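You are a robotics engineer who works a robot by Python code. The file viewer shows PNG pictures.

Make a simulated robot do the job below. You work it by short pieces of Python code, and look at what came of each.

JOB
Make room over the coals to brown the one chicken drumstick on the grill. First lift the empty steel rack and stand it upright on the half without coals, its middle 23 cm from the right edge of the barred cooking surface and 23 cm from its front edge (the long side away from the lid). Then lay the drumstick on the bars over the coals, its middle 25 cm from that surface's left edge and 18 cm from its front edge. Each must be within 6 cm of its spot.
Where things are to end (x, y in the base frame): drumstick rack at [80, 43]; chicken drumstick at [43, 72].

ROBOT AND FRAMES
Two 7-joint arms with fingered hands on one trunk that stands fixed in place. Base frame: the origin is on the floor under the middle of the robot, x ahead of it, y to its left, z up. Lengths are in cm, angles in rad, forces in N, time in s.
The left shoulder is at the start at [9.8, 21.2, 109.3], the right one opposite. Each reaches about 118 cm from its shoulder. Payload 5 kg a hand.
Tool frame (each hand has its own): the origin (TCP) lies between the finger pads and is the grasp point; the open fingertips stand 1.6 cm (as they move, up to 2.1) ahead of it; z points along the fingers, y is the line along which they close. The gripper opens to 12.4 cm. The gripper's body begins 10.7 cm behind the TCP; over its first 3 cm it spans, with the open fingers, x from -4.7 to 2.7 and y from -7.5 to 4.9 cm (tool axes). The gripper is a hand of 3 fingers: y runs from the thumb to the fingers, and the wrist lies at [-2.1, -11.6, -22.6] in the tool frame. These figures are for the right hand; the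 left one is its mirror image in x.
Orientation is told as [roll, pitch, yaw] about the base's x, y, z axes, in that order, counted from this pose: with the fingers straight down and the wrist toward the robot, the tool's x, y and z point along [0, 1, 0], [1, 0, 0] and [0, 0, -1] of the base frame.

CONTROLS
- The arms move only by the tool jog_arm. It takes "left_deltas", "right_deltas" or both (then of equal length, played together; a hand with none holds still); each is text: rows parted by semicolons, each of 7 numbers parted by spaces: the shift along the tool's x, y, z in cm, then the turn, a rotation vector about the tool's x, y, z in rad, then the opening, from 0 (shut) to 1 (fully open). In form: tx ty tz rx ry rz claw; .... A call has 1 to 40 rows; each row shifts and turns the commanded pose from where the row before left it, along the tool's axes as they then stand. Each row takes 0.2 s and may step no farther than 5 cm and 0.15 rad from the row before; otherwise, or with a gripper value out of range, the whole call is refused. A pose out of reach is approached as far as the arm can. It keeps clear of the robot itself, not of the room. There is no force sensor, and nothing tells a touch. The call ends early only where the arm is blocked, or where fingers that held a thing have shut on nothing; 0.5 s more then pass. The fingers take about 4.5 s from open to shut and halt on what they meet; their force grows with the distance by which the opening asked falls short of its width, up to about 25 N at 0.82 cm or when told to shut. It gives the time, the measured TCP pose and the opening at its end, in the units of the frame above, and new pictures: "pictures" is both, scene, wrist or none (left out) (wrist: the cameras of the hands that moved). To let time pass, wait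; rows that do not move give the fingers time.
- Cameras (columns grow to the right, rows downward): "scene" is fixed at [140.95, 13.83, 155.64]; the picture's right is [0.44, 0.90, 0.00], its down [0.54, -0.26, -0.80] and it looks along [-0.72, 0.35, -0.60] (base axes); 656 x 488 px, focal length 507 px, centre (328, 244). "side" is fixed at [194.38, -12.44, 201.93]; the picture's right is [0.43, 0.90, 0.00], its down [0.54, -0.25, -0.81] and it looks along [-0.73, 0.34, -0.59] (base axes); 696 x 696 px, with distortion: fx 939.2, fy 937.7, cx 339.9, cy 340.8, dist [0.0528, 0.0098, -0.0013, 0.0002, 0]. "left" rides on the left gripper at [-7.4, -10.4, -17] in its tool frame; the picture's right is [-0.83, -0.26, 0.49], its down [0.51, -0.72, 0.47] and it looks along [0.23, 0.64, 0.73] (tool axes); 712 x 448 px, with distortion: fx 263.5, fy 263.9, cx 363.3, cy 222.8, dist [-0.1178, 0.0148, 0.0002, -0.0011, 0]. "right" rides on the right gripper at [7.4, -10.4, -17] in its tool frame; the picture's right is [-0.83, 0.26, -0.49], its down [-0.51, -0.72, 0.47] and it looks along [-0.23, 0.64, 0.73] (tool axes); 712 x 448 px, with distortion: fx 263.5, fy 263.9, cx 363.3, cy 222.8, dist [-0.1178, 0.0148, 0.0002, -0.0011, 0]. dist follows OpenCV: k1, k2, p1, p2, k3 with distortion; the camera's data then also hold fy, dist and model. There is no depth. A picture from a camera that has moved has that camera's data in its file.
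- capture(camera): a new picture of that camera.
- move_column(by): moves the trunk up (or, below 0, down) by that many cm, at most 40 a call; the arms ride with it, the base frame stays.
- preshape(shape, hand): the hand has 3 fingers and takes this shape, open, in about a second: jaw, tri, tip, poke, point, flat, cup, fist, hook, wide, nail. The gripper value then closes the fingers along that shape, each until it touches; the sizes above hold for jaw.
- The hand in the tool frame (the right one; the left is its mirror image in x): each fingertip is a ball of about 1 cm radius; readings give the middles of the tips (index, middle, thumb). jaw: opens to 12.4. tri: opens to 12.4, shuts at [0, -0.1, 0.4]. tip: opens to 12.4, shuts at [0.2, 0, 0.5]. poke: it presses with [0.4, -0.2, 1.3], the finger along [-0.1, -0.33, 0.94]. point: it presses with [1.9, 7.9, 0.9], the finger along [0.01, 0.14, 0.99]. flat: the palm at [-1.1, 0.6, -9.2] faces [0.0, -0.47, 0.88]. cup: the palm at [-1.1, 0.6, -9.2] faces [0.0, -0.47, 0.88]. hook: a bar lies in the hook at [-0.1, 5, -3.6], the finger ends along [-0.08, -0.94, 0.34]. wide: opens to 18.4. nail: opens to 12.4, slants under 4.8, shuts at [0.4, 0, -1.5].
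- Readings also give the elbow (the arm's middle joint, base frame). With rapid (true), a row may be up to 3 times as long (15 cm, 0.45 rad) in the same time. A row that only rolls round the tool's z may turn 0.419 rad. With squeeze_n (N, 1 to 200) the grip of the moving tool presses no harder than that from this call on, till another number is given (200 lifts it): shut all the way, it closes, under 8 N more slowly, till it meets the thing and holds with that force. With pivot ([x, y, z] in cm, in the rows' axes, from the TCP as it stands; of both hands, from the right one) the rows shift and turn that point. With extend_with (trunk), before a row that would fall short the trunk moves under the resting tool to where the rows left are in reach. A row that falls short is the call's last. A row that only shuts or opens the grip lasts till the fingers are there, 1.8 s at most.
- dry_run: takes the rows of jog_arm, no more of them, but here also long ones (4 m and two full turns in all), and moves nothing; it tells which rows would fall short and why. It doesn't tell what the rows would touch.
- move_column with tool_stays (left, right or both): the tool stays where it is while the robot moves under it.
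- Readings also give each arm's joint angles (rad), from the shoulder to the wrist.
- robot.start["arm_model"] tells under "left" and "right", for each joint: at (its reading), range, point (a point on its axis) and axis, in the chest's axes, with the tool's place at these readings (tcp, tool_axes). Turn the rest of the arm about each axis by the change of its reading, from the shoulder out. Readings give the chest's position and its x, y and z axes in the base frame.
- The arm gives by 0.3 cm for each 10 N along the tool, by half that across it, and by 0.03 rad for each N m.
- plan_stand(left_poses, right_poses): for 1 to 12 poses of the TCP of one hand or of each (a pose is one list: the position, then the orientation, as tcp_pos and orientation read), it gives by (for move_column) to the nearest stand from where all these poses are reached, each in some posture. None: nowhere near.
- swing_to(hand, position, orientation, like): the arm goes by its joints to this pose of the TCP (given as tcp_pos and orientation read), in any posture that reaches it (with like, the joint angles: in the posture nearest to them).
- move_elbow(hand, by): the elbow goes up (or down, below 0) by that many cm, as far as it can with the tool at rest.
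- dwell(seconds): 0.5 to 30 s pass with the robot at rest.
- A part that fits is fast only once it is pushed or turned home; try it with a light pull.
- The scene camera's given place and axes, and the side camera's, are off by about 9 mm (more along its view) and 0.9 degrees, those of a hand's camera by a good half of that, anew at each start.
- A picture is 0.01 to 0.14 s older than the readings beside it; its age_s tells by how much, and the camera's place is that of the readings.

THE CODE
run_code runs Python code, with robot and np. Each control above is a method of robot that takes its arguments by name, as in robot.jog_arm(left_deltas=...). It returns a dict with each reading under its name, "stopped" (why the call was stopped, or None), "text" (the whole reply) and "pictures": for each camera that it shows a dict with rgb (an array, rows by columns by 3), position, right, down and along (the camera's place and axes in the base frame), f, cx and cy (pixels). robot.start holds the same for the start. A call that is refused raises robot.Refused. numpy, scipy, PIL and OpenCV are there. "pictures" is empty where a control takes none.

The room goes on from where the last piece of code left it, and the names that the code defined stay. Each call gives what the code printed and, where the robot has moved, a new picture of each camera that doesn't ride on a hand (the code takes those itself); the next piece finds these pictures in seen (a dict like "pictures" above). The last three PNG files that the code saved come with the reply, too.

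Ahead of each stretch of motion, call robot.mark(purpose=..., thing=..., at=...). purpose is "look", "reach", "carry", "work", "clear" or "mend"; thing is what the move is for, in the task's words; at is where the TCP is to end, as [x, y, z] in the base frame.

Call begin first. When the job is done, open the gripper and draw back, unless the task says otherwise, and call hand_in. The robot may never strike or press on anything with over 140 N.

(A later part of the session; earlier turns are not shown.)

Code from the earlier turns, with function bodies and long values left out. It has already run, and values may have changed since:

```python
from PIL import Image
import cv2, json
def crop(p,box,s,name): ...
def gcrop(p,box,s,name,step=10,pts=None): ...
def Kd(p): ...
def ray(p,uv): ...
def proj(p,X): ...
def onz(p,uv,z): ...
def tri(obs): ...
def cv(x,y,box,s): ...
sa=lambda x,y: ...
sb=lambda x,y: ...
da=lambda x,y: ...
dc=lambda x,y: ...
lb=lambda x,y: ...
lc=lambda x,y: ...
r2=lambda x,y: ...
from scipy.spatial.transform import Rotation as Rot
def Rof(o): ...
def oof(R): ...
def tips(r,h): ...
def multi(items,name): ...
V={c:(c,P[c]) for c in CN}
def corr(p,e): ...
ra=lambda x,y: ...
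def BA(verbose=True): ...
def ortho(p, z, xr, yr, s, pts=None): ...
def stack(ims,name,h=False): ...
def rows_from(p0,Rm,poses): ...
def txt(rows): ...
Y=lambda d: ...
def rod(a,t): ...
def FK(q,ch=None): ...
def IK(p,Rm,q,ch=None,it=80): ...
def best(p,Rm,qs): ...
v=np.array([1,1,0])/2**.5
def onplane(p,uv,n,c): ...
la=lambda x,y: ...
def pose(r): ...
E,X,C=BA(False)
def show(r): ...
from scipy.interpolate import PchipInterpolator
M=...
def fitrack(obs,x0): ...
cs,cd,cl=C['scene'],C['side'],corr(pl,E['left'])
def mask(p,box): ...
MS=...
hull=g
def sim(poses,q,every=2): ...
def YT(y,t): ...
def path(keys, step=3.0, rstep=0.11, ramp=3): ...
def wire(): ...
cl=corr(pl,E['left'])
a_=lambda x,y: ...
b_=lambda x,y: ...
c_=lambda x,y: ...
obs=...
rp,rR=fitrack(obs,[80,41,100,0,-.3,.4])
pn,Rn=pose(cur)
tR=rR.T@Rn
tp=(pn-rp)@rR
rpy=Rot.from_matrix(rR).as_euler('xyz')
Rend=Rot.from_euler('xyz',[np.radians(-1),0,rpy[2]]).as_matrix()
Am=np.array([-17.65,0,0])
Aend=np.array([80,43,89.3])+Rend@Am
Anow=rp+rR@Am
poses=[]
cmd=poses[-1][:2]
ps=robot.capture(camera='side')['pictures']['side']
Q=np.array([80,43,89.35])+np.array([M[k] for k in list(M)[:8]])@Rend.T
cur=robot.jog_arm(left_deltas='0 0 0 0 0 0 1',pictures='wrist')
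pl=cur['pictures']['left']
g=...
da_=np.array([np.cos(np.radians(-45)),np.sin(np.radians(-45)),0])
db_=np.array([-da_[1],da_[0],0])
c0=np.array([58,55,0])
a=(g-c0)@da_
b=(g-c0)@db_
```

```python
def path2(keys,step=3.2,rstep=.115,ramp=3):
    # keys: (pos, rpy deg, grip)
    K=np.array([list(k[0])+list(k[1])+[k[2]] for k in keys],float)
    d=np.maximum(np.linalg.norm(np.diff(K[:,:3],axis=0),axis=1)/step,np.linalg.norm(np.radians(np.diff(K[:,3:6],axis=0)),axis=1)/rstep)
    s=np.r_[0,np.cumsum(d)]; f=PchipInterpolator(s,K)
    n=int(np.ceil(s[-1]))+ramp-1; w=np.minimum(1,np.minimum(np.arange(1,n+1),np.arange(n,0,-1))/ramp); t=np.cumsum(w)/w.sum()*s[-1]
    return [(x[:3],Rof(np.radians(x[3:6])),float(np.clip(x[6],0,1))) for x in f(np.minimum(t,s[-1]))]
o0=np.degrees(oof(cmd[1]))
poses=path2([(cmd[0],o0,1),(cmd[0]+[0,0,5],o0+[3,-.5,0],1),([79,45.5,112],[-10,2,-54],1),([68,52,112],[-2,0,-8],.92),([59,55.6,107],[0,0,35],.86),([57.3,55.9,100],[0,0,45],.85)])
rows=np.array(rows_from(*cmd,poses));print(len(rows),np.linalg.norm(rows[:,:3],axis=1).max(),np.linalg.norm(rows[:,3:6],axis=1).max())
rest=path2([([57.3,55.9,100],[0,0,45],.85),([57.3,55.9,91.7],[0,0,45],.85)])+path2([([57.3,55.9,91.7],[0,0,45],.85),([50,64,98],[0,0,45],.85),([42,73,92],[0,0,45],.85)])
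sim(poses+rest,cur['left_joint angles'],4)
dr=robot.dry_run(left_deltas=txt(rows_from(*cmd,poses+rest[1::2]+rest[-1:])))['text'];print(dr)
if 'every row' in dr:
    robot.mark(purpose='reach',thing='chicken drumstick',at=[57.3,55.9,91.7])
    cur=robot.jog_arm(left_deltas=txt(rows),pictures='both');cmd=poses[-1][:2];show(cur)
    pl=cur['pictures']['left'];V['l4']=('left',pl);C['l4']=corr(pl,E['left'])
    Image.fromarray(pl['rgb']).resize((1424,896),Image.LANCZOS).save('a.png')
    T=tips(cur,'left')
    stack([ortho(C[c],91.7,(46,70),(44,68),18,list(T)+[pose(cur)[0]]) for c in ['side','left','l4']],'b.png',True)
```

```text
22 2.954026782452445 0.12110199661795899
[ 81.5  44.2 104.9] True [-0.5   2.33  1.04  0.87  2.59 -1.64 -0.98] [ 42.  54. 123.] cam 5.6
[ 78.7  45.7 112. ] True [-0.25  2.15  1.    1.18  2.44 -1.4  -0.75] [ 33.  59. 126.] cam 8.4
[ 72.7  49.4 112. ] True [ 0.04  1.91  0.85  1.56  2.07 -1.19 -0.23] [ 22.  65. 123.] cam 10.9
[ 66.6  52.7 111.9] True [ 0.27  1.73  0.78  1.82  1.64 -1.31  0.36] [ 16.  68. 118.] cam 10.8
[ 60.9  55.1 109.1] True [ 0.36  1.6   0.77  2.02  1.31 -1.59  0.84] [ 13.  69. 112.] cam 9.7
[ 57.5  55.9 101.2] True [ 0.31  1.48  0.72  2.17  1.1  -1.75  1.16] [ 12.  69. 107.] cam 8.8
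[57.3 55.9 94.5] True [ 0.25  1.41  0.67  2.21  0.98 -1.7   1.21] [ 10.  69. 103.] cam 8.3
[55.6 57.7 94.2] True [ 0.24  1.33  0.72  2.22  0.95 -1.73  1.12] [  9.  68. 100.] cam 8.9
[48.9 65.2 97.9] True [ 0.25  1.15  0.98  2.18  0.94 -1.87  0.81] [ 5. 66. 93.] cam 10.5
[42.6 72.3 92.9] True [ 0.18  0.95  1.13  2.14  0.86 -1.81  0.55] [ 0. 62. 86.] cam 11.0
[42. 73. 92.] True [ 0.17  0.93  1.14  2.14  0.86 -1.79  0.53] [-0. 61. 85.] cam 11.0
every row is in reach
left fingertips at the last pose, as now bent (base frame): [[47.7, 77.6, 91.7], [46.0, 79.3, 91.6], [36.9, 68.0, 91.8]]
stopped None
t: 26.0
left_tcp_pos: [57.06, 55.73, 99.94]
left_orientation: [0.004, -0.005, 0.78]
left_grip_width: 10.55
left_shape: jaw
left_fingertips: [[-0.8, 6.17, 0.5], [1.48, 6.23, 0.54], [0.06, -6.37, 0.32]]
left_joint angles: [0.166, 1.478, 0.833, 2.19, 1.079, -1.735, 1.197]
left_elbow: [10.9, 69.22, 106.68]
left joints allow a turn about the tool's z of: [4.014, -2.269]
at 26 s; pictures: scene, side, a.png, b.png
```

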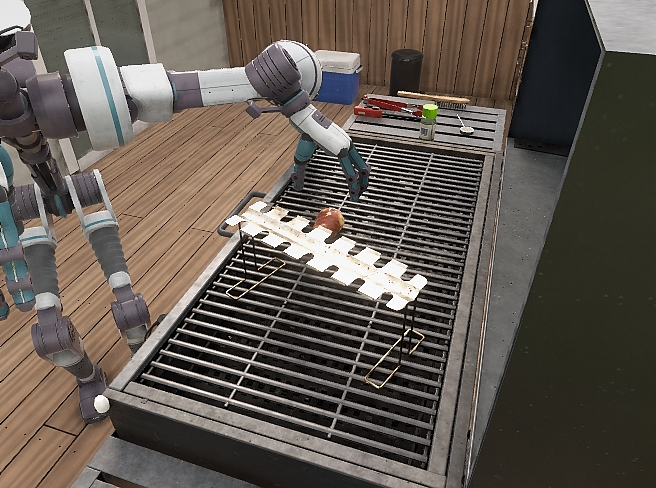

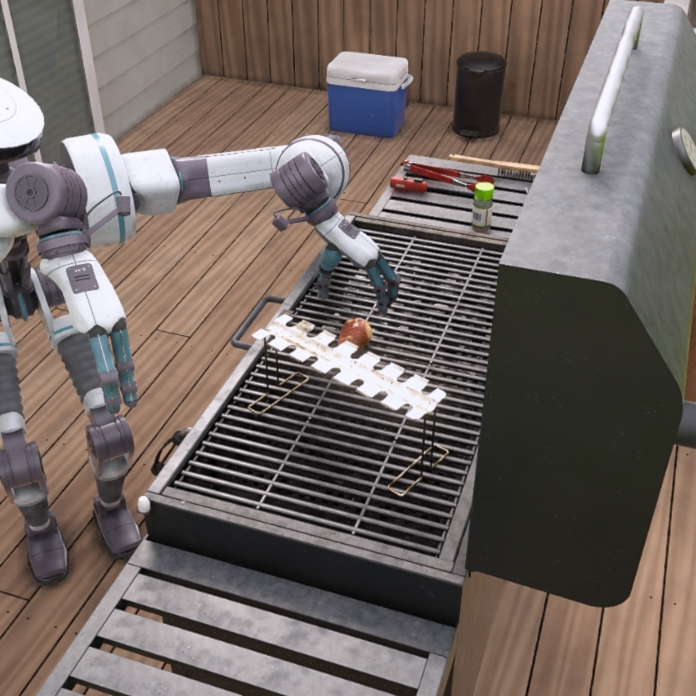

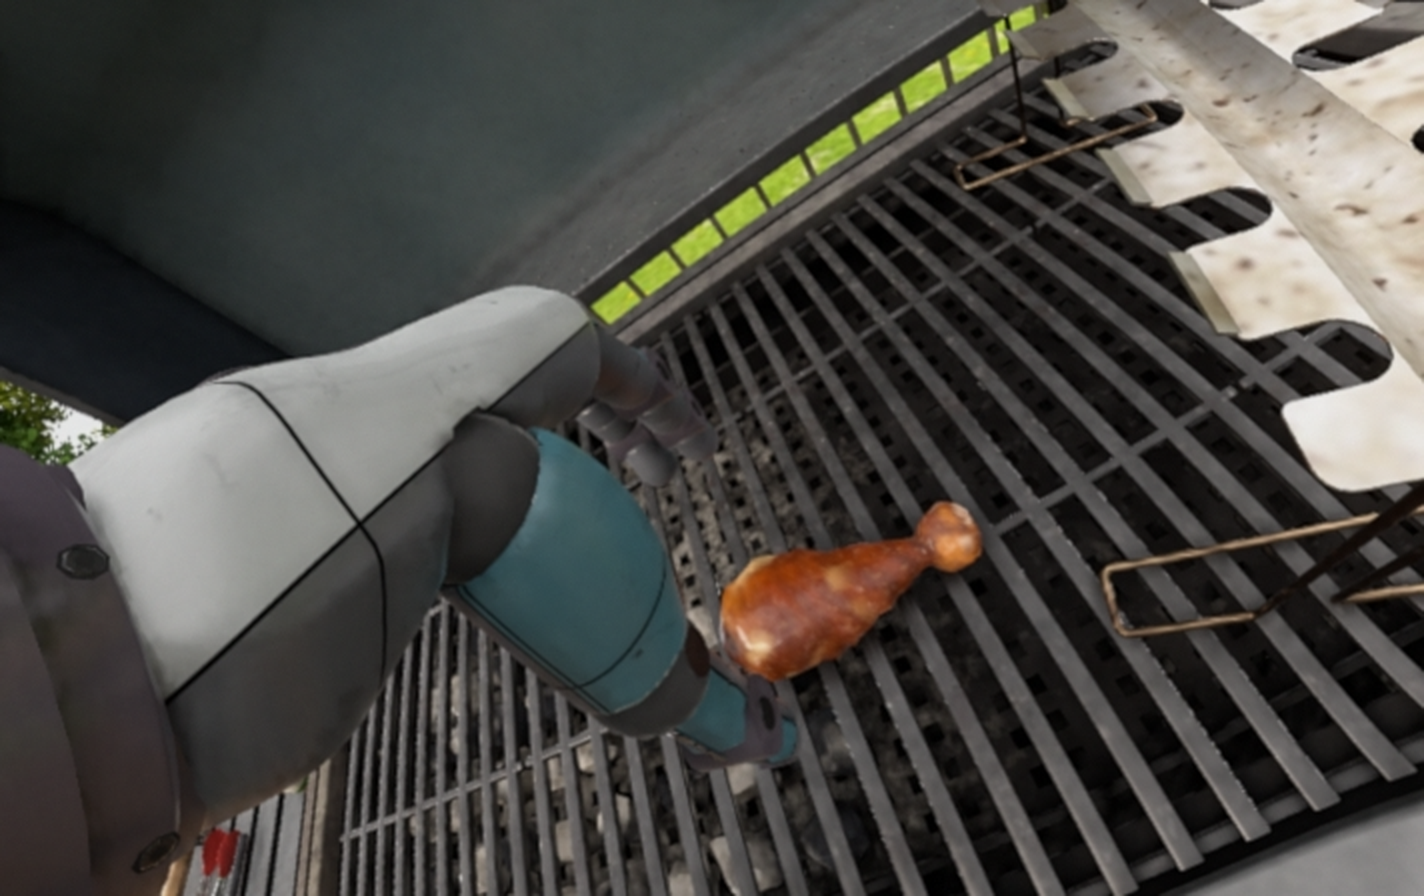

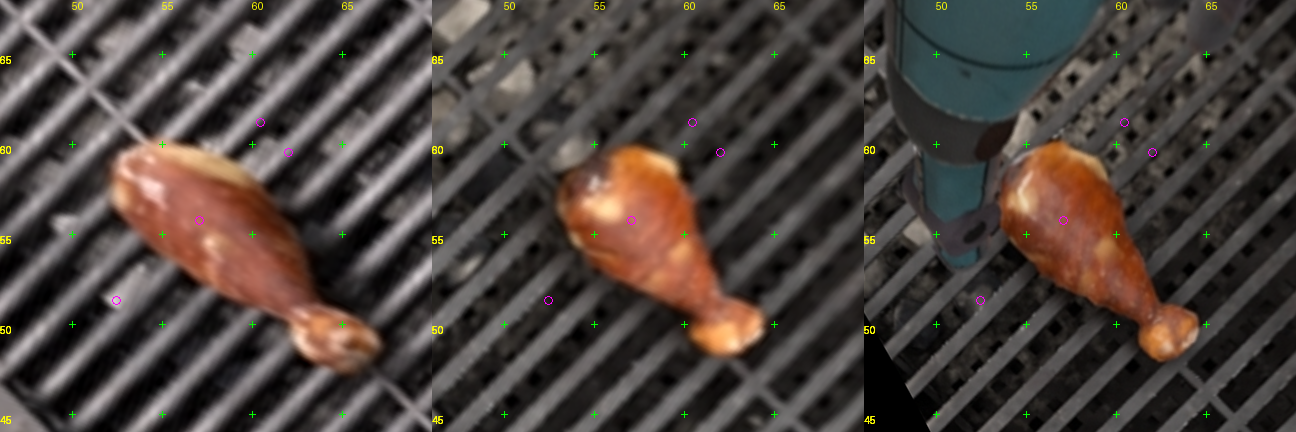

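```python
cmd=pose(cur);GD=np.array([57.3,56.0,91.7])
poses=path2([(cmd[0],np.degrees(oof(cmd[1])),.85),(GD+[0,0,3],[0,0,45],.82),(GD,[0,0,45],.77)],step=2.2,ramp=2)+[(GD,Y(45),0)]
robot.mark(purpose='reach',thing='chicken drumstick',at=[float(a) for a in GD])
cur=robot.jog_arm(left_deltas=txt(rows_from(*cmd,poses)),squeeze_n=15,pictures='both');cmd=poses[-1][:2];show(cur)
pl=cur['pictures']['left'];gl=pl
Image.fromarray(pl['rgb']).resize((1424,896),Image.LANCZOS).save('a.png')
PD=np.array([43,72,91.7])-2.3*da_
poses=path2([(GD,[0,0,45],0),(GD+[-.7,.7,4.5],[0,0,45],0),((GD+PD)/2+[0,0,7],[0,0,45],0),(PD+[.7,-.7,4.5],[0,0,45],0),(PD,[0,0,45],0)],step=2.5)
q=np.array(cur['left_joint angles'])
for p,Rm,_ in poses:
    q,ok=IK(p,Rm,q);pts=FK(q)[2];seg=np.vstack([np.linspace(pts[3],pts[4],8),np.linspace(pts[4],pts[5],12)])
    d=np.hypot(np.maximum(0,61-seg@v),np.maximum(0,seg[:,2]-90.3))
    print(p.round(1),pts[3].round(0),d.min().round(1))
```

```text
stopped None
t: 30.2
left_tcp_pos: [57.47, 56.21, 91.55]
left_orientation: [0.005, -0.004, 0.788]
left_grip_width: 4.48
left_shape: jaw
left_fingertips: [[-0.83, 2.87, 0.52], [1.53, 3.15, 0.47], [-0.02, -3.8, 0.46]]
left_joint angles: [0.058, 1.417, 0.761, 2.217, 0.949, -1.62, 1.248]
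left_elbow: [9.14, 69.09, 104.28]
left joints allow a turn about the tool's z of: [4.189, -1.745]
[57.3 56.  92.7] [  9.  69. 104.] 14.6
[57.1 56.2 94.5] [ 10.  69. 104.] 14.9
[56.5 56.8 96.3] [ 10.  69. 104.] 14.8
[55.5 57.9 97.2] [  9.  69. 103.] 13.9
[53.9 59.7 97.9] [  8.  68. 101.] 12.6
[52.  61.8 98.4] [ 6. 68. 98.] 11.8
[50.2 63.9 98.7] [ 5. 67. 96.] 11.3
[48.5 65.8 98.7] [ 4. 66. 95.] 11.0
[46.6 67.9 98.4] [ 3. 66. 93.] 10.7
[44.8 70.  97.9] [ 2. 65. 91.] 10.5
[43.2 71.8 97.2] [ 1. 64. 90.] 10.3
[42.1 72.9 96.3] [-0. 63. 89.] 10.2
[41.6 73.4 94.5] [-1. 63. 88.] 9.7
[41.4 73.6 92.7] [-2. 62. 87.] 9.5
[41.4 73.6 91.7] [-2. 62. 86.] 9.2
at 30 s; pictures: scene, side, a.png
```

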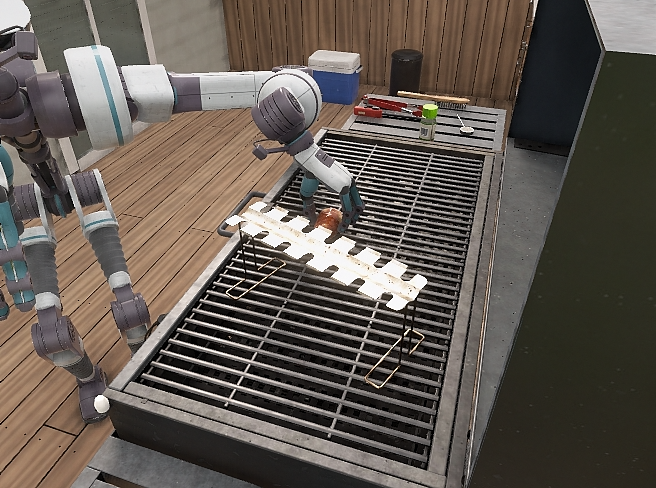

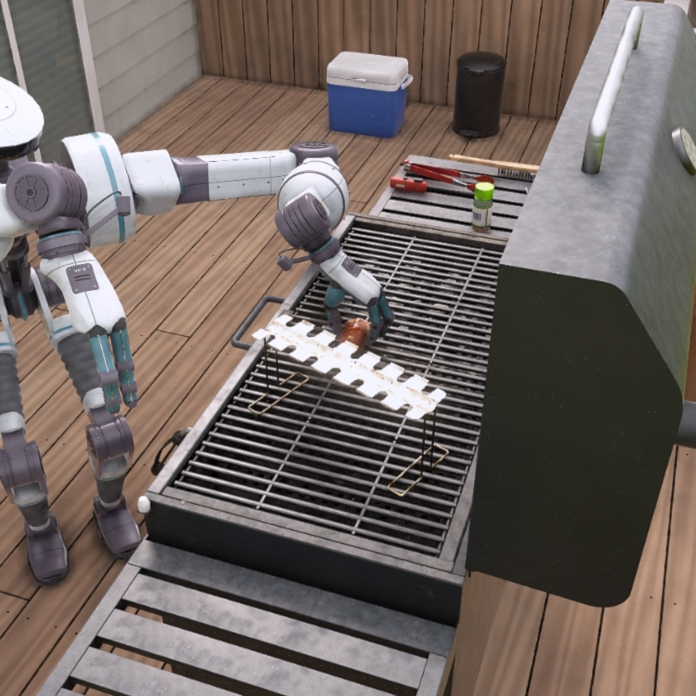

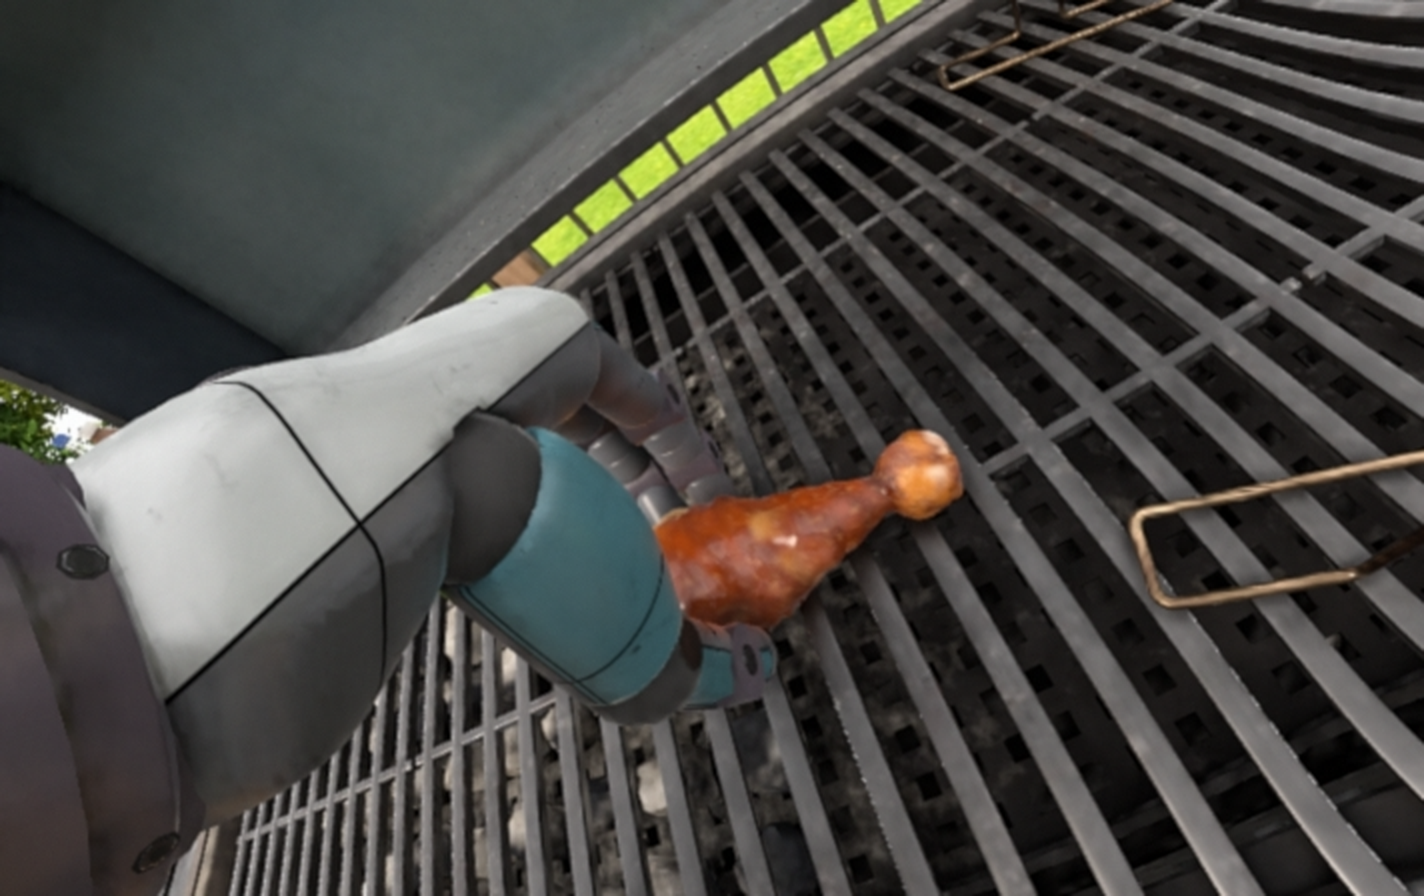

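```python
def carry(y):
    dd=Rot.from_euler('z',y-45,degrees=True).apply(da_);PD=np.array([43,72,91.7])-2.3*dd
    return path2([(GD,[0,0,45],0),(GD+[-.7,.7,4.5],[0,0,45+(y-45)*.05],0),((GD+PD)/2+[0,0,7],[0,0,(45+y)/2],0),(PD+[.7,-.7,4.5],[0,0,y],0),(PD,[0,0,y],0)],step=2.5)
def clear(poses,q):
    m=99
    for p,Rm,_ in poses:
        q,ok=IK(p,Rm,q);pts=FK(q)[2];seg=np.vstack([np.linspace(pts[3],pts[4],8),np.linspace(pts[4],pts[5],12)])
        m=min(m,np.hypot(np.maximum(0,61-seg@v),np.maximum(0,seg[:,2]-90.3)).min())
    return round(m,1),pts[3].round(0),q.round(2)
qc=np.array(cur['left_joint angles'])
for y in (0,20,45,70,90): print(y,clear(carry(y),qc))
for t in (-.3,-.6,-.8):
    q=qc.copy()
    for _ in range(20):
        q[2]+=(q[0]-t)*.3;q[0]+=(t-q[0])*.3;q,ok=IK(GD,Y(45),q)
    print('elbow',FK(q)[2][3].round(1),q.round(2),clear(carry(45),q))
```

```text
0 (np.float64(7.0), array([-0., 62., 87.]), array([ 0.14,  0.96,  1.2 ,  1.9 ,  1.34, -1.65, -0.25]))
20 (np.float64(8.0), array([-2., 61., 86.]), array([ 0.12,  0.93,  1.21,  2.01,  1.13, -1.66,  0.09]))
45 (np.float64(9.2), array([-2., 62., 86.]), array([ 0.09,  0.93,  1.18,  2.13,  0.89, -1.75,  0.54]))
70 (np.float64(9.9), array([-2., 63., 89.]), array([ 0.04,  1.  ,  1.12,  2.19,  0.73, -1.92,  1.01]))
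90 (np.float64(12.3), array([ -4.,  67., 103.]), array([-0.55,  1.18,  1.42,  2.18,  0.9 , -1.91,  1.6 ]))
elbow [  8.7  69.  106.4] [-0.3   1.45  1.1   2.22  0.99 -1.57  1.28] (np.float64(13.3), array([-7., 63., 93.]), array([-0.21,  0.99,  1.32,  2.13,  0.99, -1.59,  0.66]))
elbow [  8.4  69.1 108. ] [-0.6   1.46  1.37  2.22  1.   -1.54  1.3 ] (np.float64(17.3), array([-10.,  64.,  99.]), array([-0.51,  1.02,  1.46,  2.13,  1.07, -1.44,  0.74]))
elbow [  8.3  69.1 109. ] [-0.8   1.46  1.56  2.22  1.01 -1.52  1.31] (np.float64(19.7), array([-11.,  64., 104.]), array([-0.71,  1.03,  1.56,  2.13,  1.11, -1.34,  0.8 ]))
at 30 s; pictures: none, as the robot has not moved
```

```python
robot.mark(purpose='carry',thing='chicken drumstick',at=[float(a) for a in PD])
cur=robot.move_elbow(hand='left',by=3);show(cur)
poses=path2([(GD,[0,0,45],0),(GD+[-.7,.7,4.5],[0,0,45],0),((GD+PD)/2+[0,0,7.5],[0,0,45],0),(PD+[1.5,-1.5,6],[0,0,45],0),(PD+[0,0,3],[0,0,45],0)],step=2.5)
c=clear(poses,np.array(cur['left_joint angles']));print(c)
dr=robot.dry_run(left_deltas=txt(rows_from(*cmd,poses)))['text'];print(dr)
if c[0]>11 and 'every row' in dr:
    cur=robot.jog_arm(left_deltas=txt(rows_from(*cmd,poses)),pictures='both');cmd=poses[-1][:2];show(cur)
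    pl=cur['pictures']['left']
    Image.fromarray(pl['rgb']).resize((1424,896),Image.LANCZOS).save('a.png')
    ps=robot.capture(camera='side')['pictures']['side']
    multi([(cur['pictures']['scene'],(300,110,410,220),6,proj(cs,[[43,72,89.3]])),(ps,(330,210,440,320),6,proj(cd,[[43,72,89.3]]))],'b.png')
```

```text
stopped None
t: 31.6
left_tcp_pos: [57.46, 56.21, 91.56]
left_orientation: [0.005, -0.002, 0.788]
left_grip_width: 4.42
left_shape: jaw
left_fingertips: [[-0.83, 2.87, 0.52], [1.53, 3.15, 0.47], [-0.02, -3.8, 0.46]]
left_joint angles: [-0.339, 1.457, 1.127, 2.217, 0.986, -1.569, 1.283]
left_elbow: [8.59, 69.41, 106.98]
(np.float64(14.5), array([-6., 64., 95.]), array([-0.23,  1.03,  1.38,  2.12,  1.03, -1.63,  0.66]))
every row is in reach
left fingertips at the last pose, as now bent (base frame): [[44.1, 75.2, 94.2], [42.7, 77.1, 94.2], [38.9, 71.0, 94.3]]
stopped None
t: 34.9
left_tcp_pos: [41.43, 73.76, 94.81]
left_orientation: [0.001, 0.004, 0.789]
left_grip_width: 4.38
left_shape: jaw
left_fingertips: [[-0.83, 2.87, 0.52], [1.49, 3.11, 0.52], [0.03, -3.68, 0.49]]
left_joint angles: [-0.276, 1.035, 1.4, 2.114, 1.045, -1.611, 0.674]
left_elbow: [-6.5, 64.2, 95.32]
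left joints allow a turn about the tool's z of: [2.443, -1.047]
at 35 s; pictures: scene, side, a.png, t.png, b.png
```

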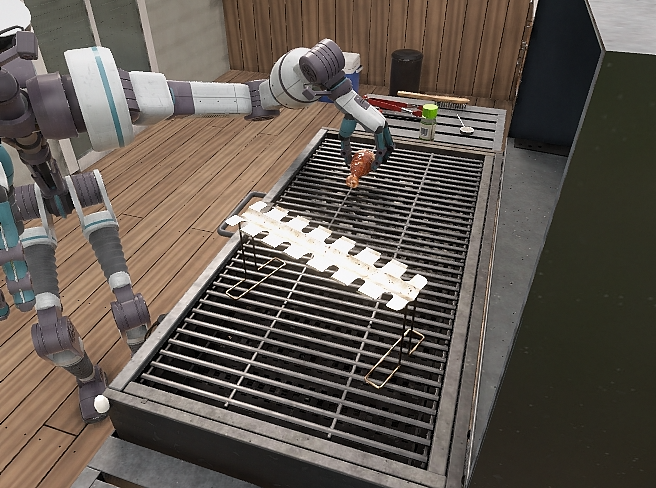

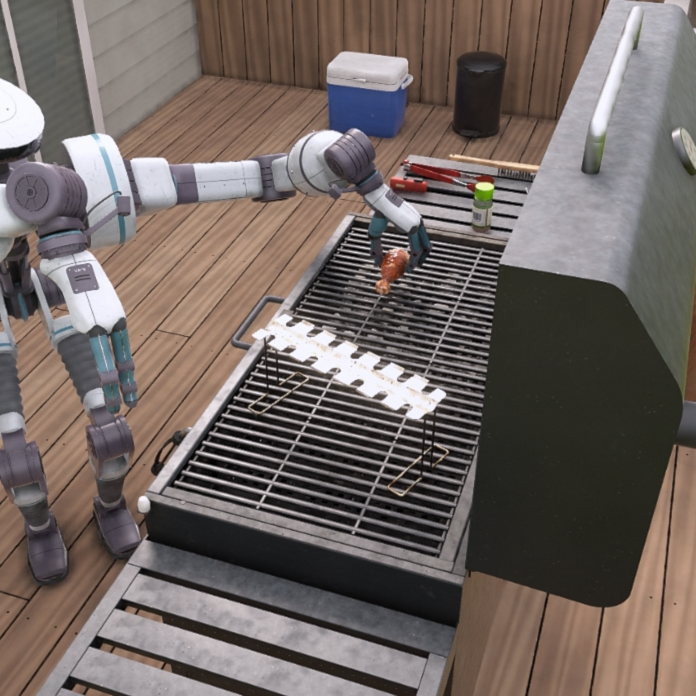

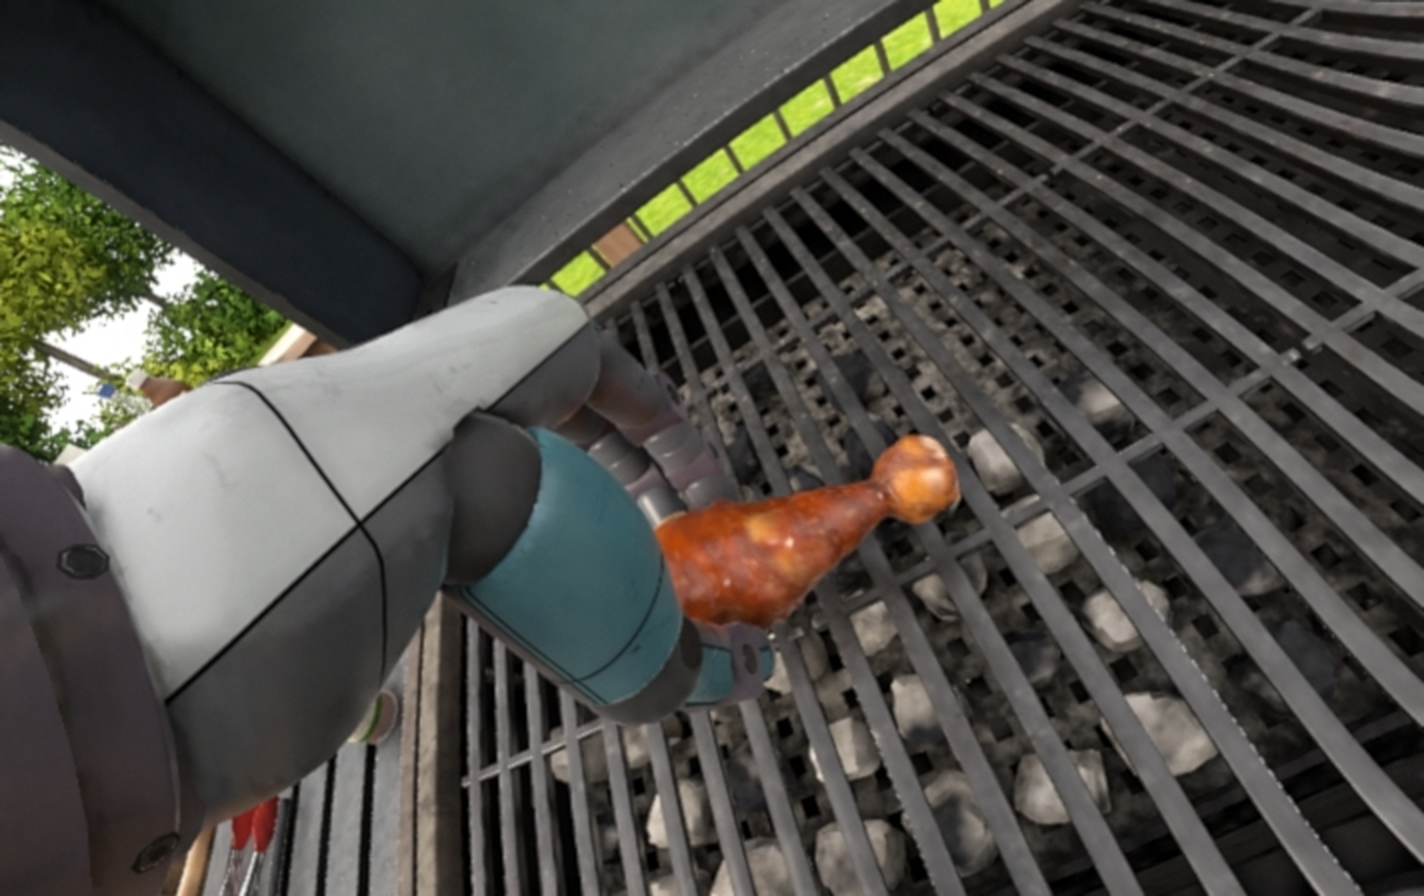

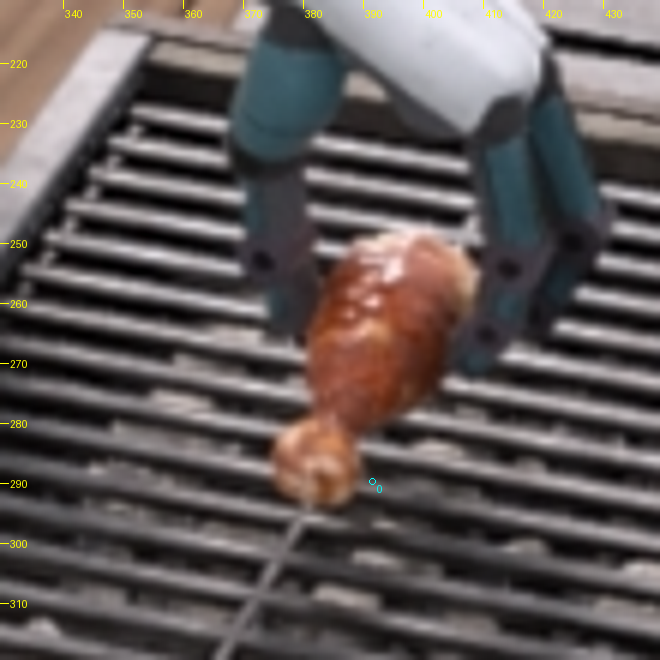

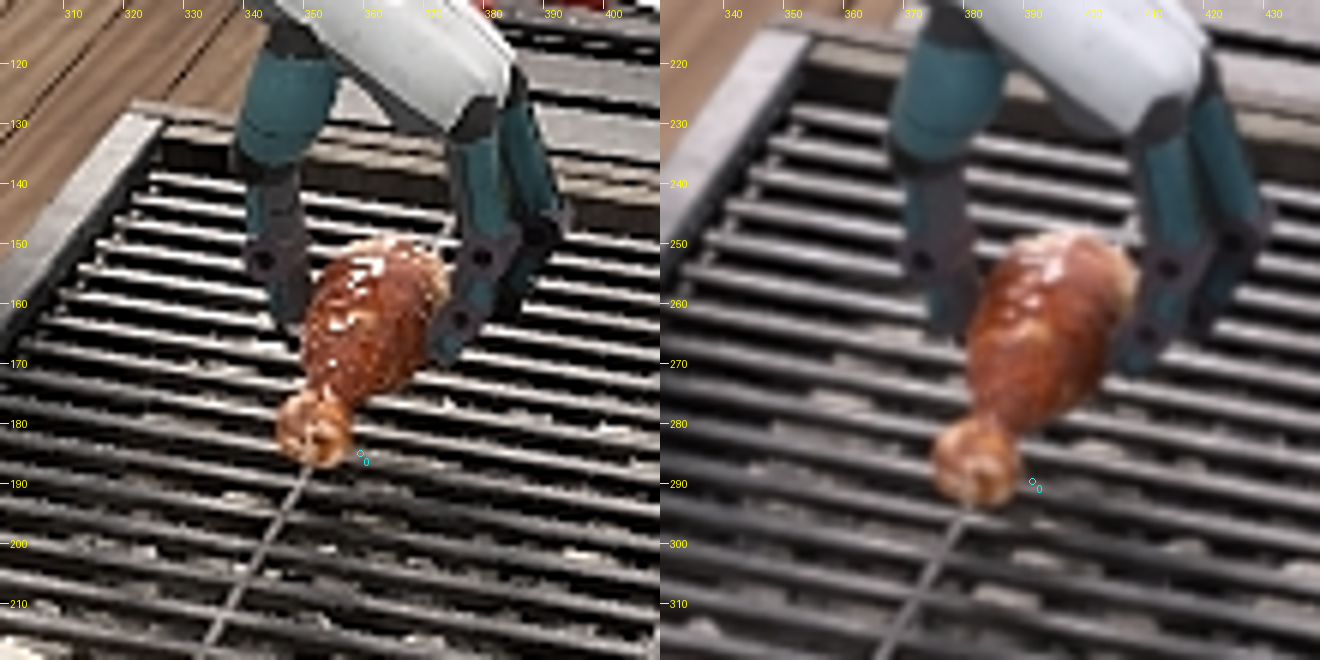

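```python
poses=[(PD+[0,0,z],Y(45),0) for z in (2.0,0.9,0.2,-0.2)]+[(PD+[0,0,-.2],Y(45),0),(PD+[0,0,-.2],Y(45),.8)]
robot.mark(purpose='carry',thing='chicken drumstick',at=[float(a) for a in poses[-1][0]])
cur=robot.jog_arm(left_deltas=txt(rows_from(*cmd,poses)),pictures='both');cmd=poses[-1][:2];show(cur)
pl=cur['pictures']['left']
Image.fromarray(pl['rgb']).resize((1424,896),Image.LANCZOS).save('a.png')
out=path2([(cmd[0],[0,0,45],.8),(cmd[0]+[0,0,7],[0,0,45],.9),([41,70,106],[0,0,38],1),([41,61,112],[0,0,20],1)])
print(clear(out,np.array(cur['left_joint angles'])));sim(out,cur['left_joint angles'])
print(robot.dry_run(left_deltas=txt(rows_from(*cmd,out)))['text'])
```

```text
stopped None
t: 37.5
left_tcp_pos: [41.59, 73.62, 91.56]
left_orientation: [0.001, 0.004, 0.789]
left_grip_width: 10.24
left_shape: jaw
left_fingertips: [[-0.82, 5.94, 0.51], [1.62, 5.9, 0.5], [0.07, -6.15, 0.39]]
left_joint angles: [-0.279, 1.002, 1.34, 2.124, 1.009, -1.555, 0.681]
left_elbow: [-7.65, 63.19, 94.66]
left joints allow a turn about the tool's z of: [2.443, -1.222]
(np.float64(14.5), array([  2.,  68., 101.]), array([-0.15,  1.25,  1.66,  2.16,  1.46, -1.87,  0.51]))
[41.4 73.6 92.5] True [-0.28  1.01  1.36  2.13  1.02 -1.57  0.67] [-7. 63. 95.] cam 10.3
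[41.4 73.6 97.4] True [-0.26  1.06  1.44  2.11  1.07 -1.66  0.66] [-6. 65. 96.] cam 10.5
[ 41.2  72.2 102.9] True [-0.24  1.12  1.53  2.1   1.15 -1.76  0.63] [-3. 66. 98.] cam 10.8
[ 41.   68.7 107.4] True [-0.2   1.18  1.6   2.11  1.25 -1.83  0.58] [-1. 67. 99.] cam 10.9
[ 41.   63.9 110.8] True [-0.17  1.23  1.65  2.14  1.38 -1.87  0.54] [  1.  67. 101.] cam 11.0
[ 41.  61. 112.] True [-0.15  1.25  1.66  2.16  1.46 -1.87  0.51] [  2.  68. 101.] cam 11.1
every row is in reach
left fingertips at the last pose, as now bent (base frame): [[47.0, 62.4, 111.5], [46.2, 64.7, 111.5], [35.4, 59.0, 111.6]]
at 38 s; pictures: scene, side, a.png
```

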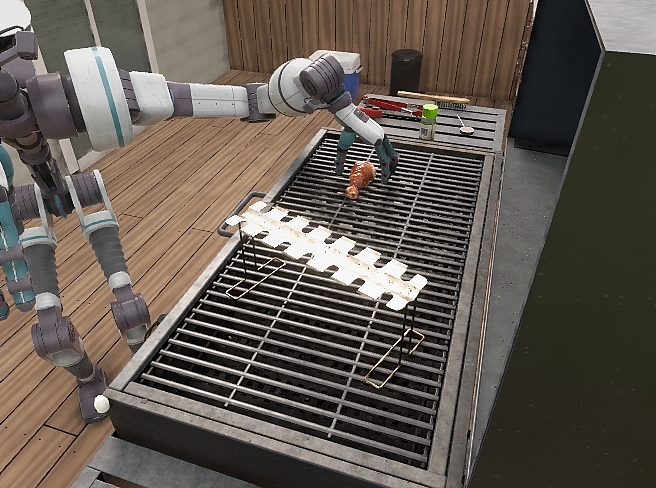

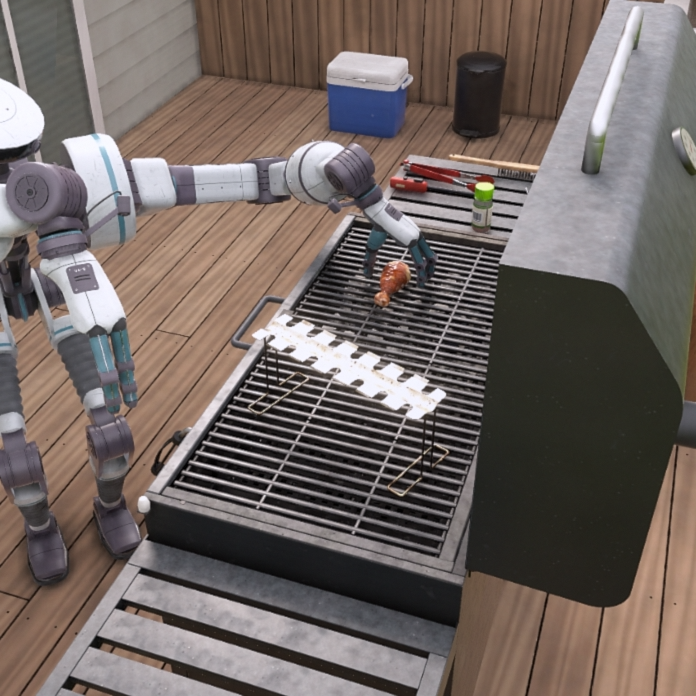

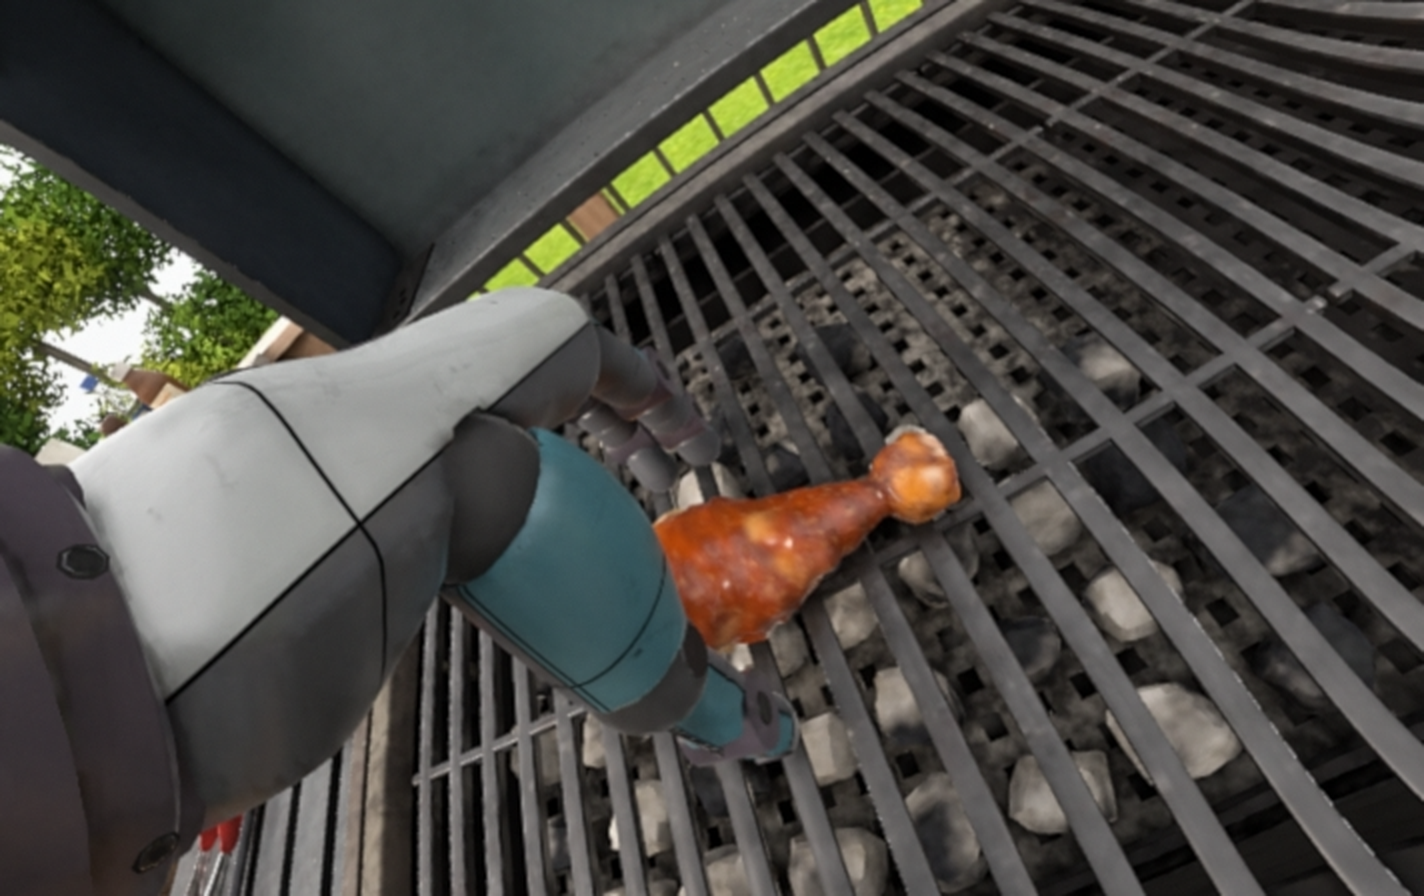

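```python
robot.mark(purpose='clear',thing='chicken drumstick',at=[41,61,112])
cur=robot.jog_arm(left_deltas=txt(rows_from(*cmd,out)),pictures='both');cmd=out[-1][:2];show(cur)
fs=corr(cur['pictures']['scene'],E['scene']);fd=corr(robot.capture(camera='side')['pictures']['side'],E['side'])
for p,box in [(fs,(340,150,382,205)),(fd,(368,255,416,312))]:
    m=mask(p,box);yy,xx=np.nonzero(m);print('drumstick',onz(p,((xx.min()+xx.max())/2,(yy.min()+yy.max())/2),91.4))
    print('rack plate middle px',proj(p,[80,43,104.3]))
stack([ortho(fd,91.4,(28,58),(57,87),16,[(43,72)]),ortho(fs,104.3,(58,102),(28,58),16,[(80,43)])],'a.png',True)
```

```text
stopped None
t: 40.3
left_tcp_pos: [41.09, 61.13, 112.09]
left_orientation: [0.0, 0.004, 0.355]
left_grip_width: 12.18
left_shape: jaw
left_fingertips: [[-0.86, 7.15, 0.33], [1.62, 7.08, 0.51], [-0.04, -7.21, 0.11]]
left_joint angles: [-0.141, 1.258, 1.649, 2.161, 1.457, -1.874, 0.518]
left_elbow: [1.61, 67.75, 101.45]
left joints allow a turn about the tool's z of: [1.745, -0.698]
drumstick [43.587 71.866 91.4  ]
rack plate middle px [[319.105 248.112]]
drumstick [44.042 71.459 91.4  ]
rack plate middle px [[345.327 362.863]]
at 40 s; pictures: scene, side, a.png
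```

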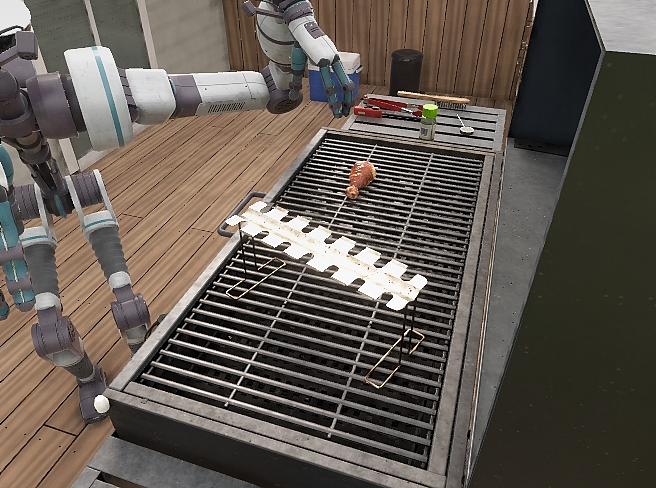

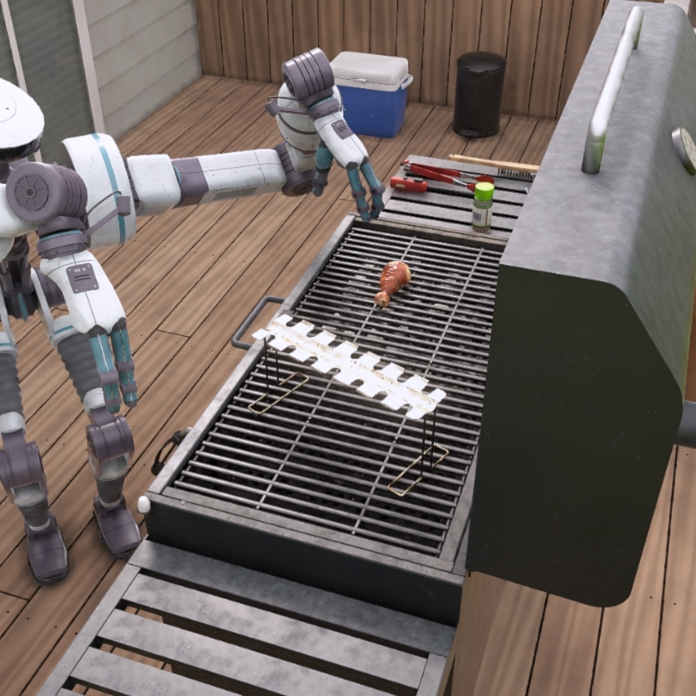

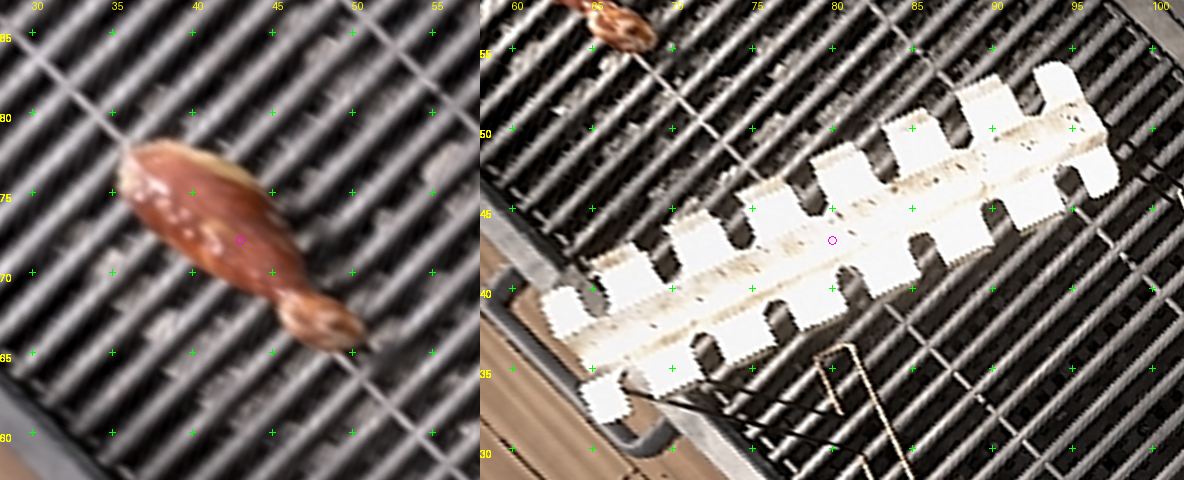

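Request:
hand_in()

```text
Handed in.
```

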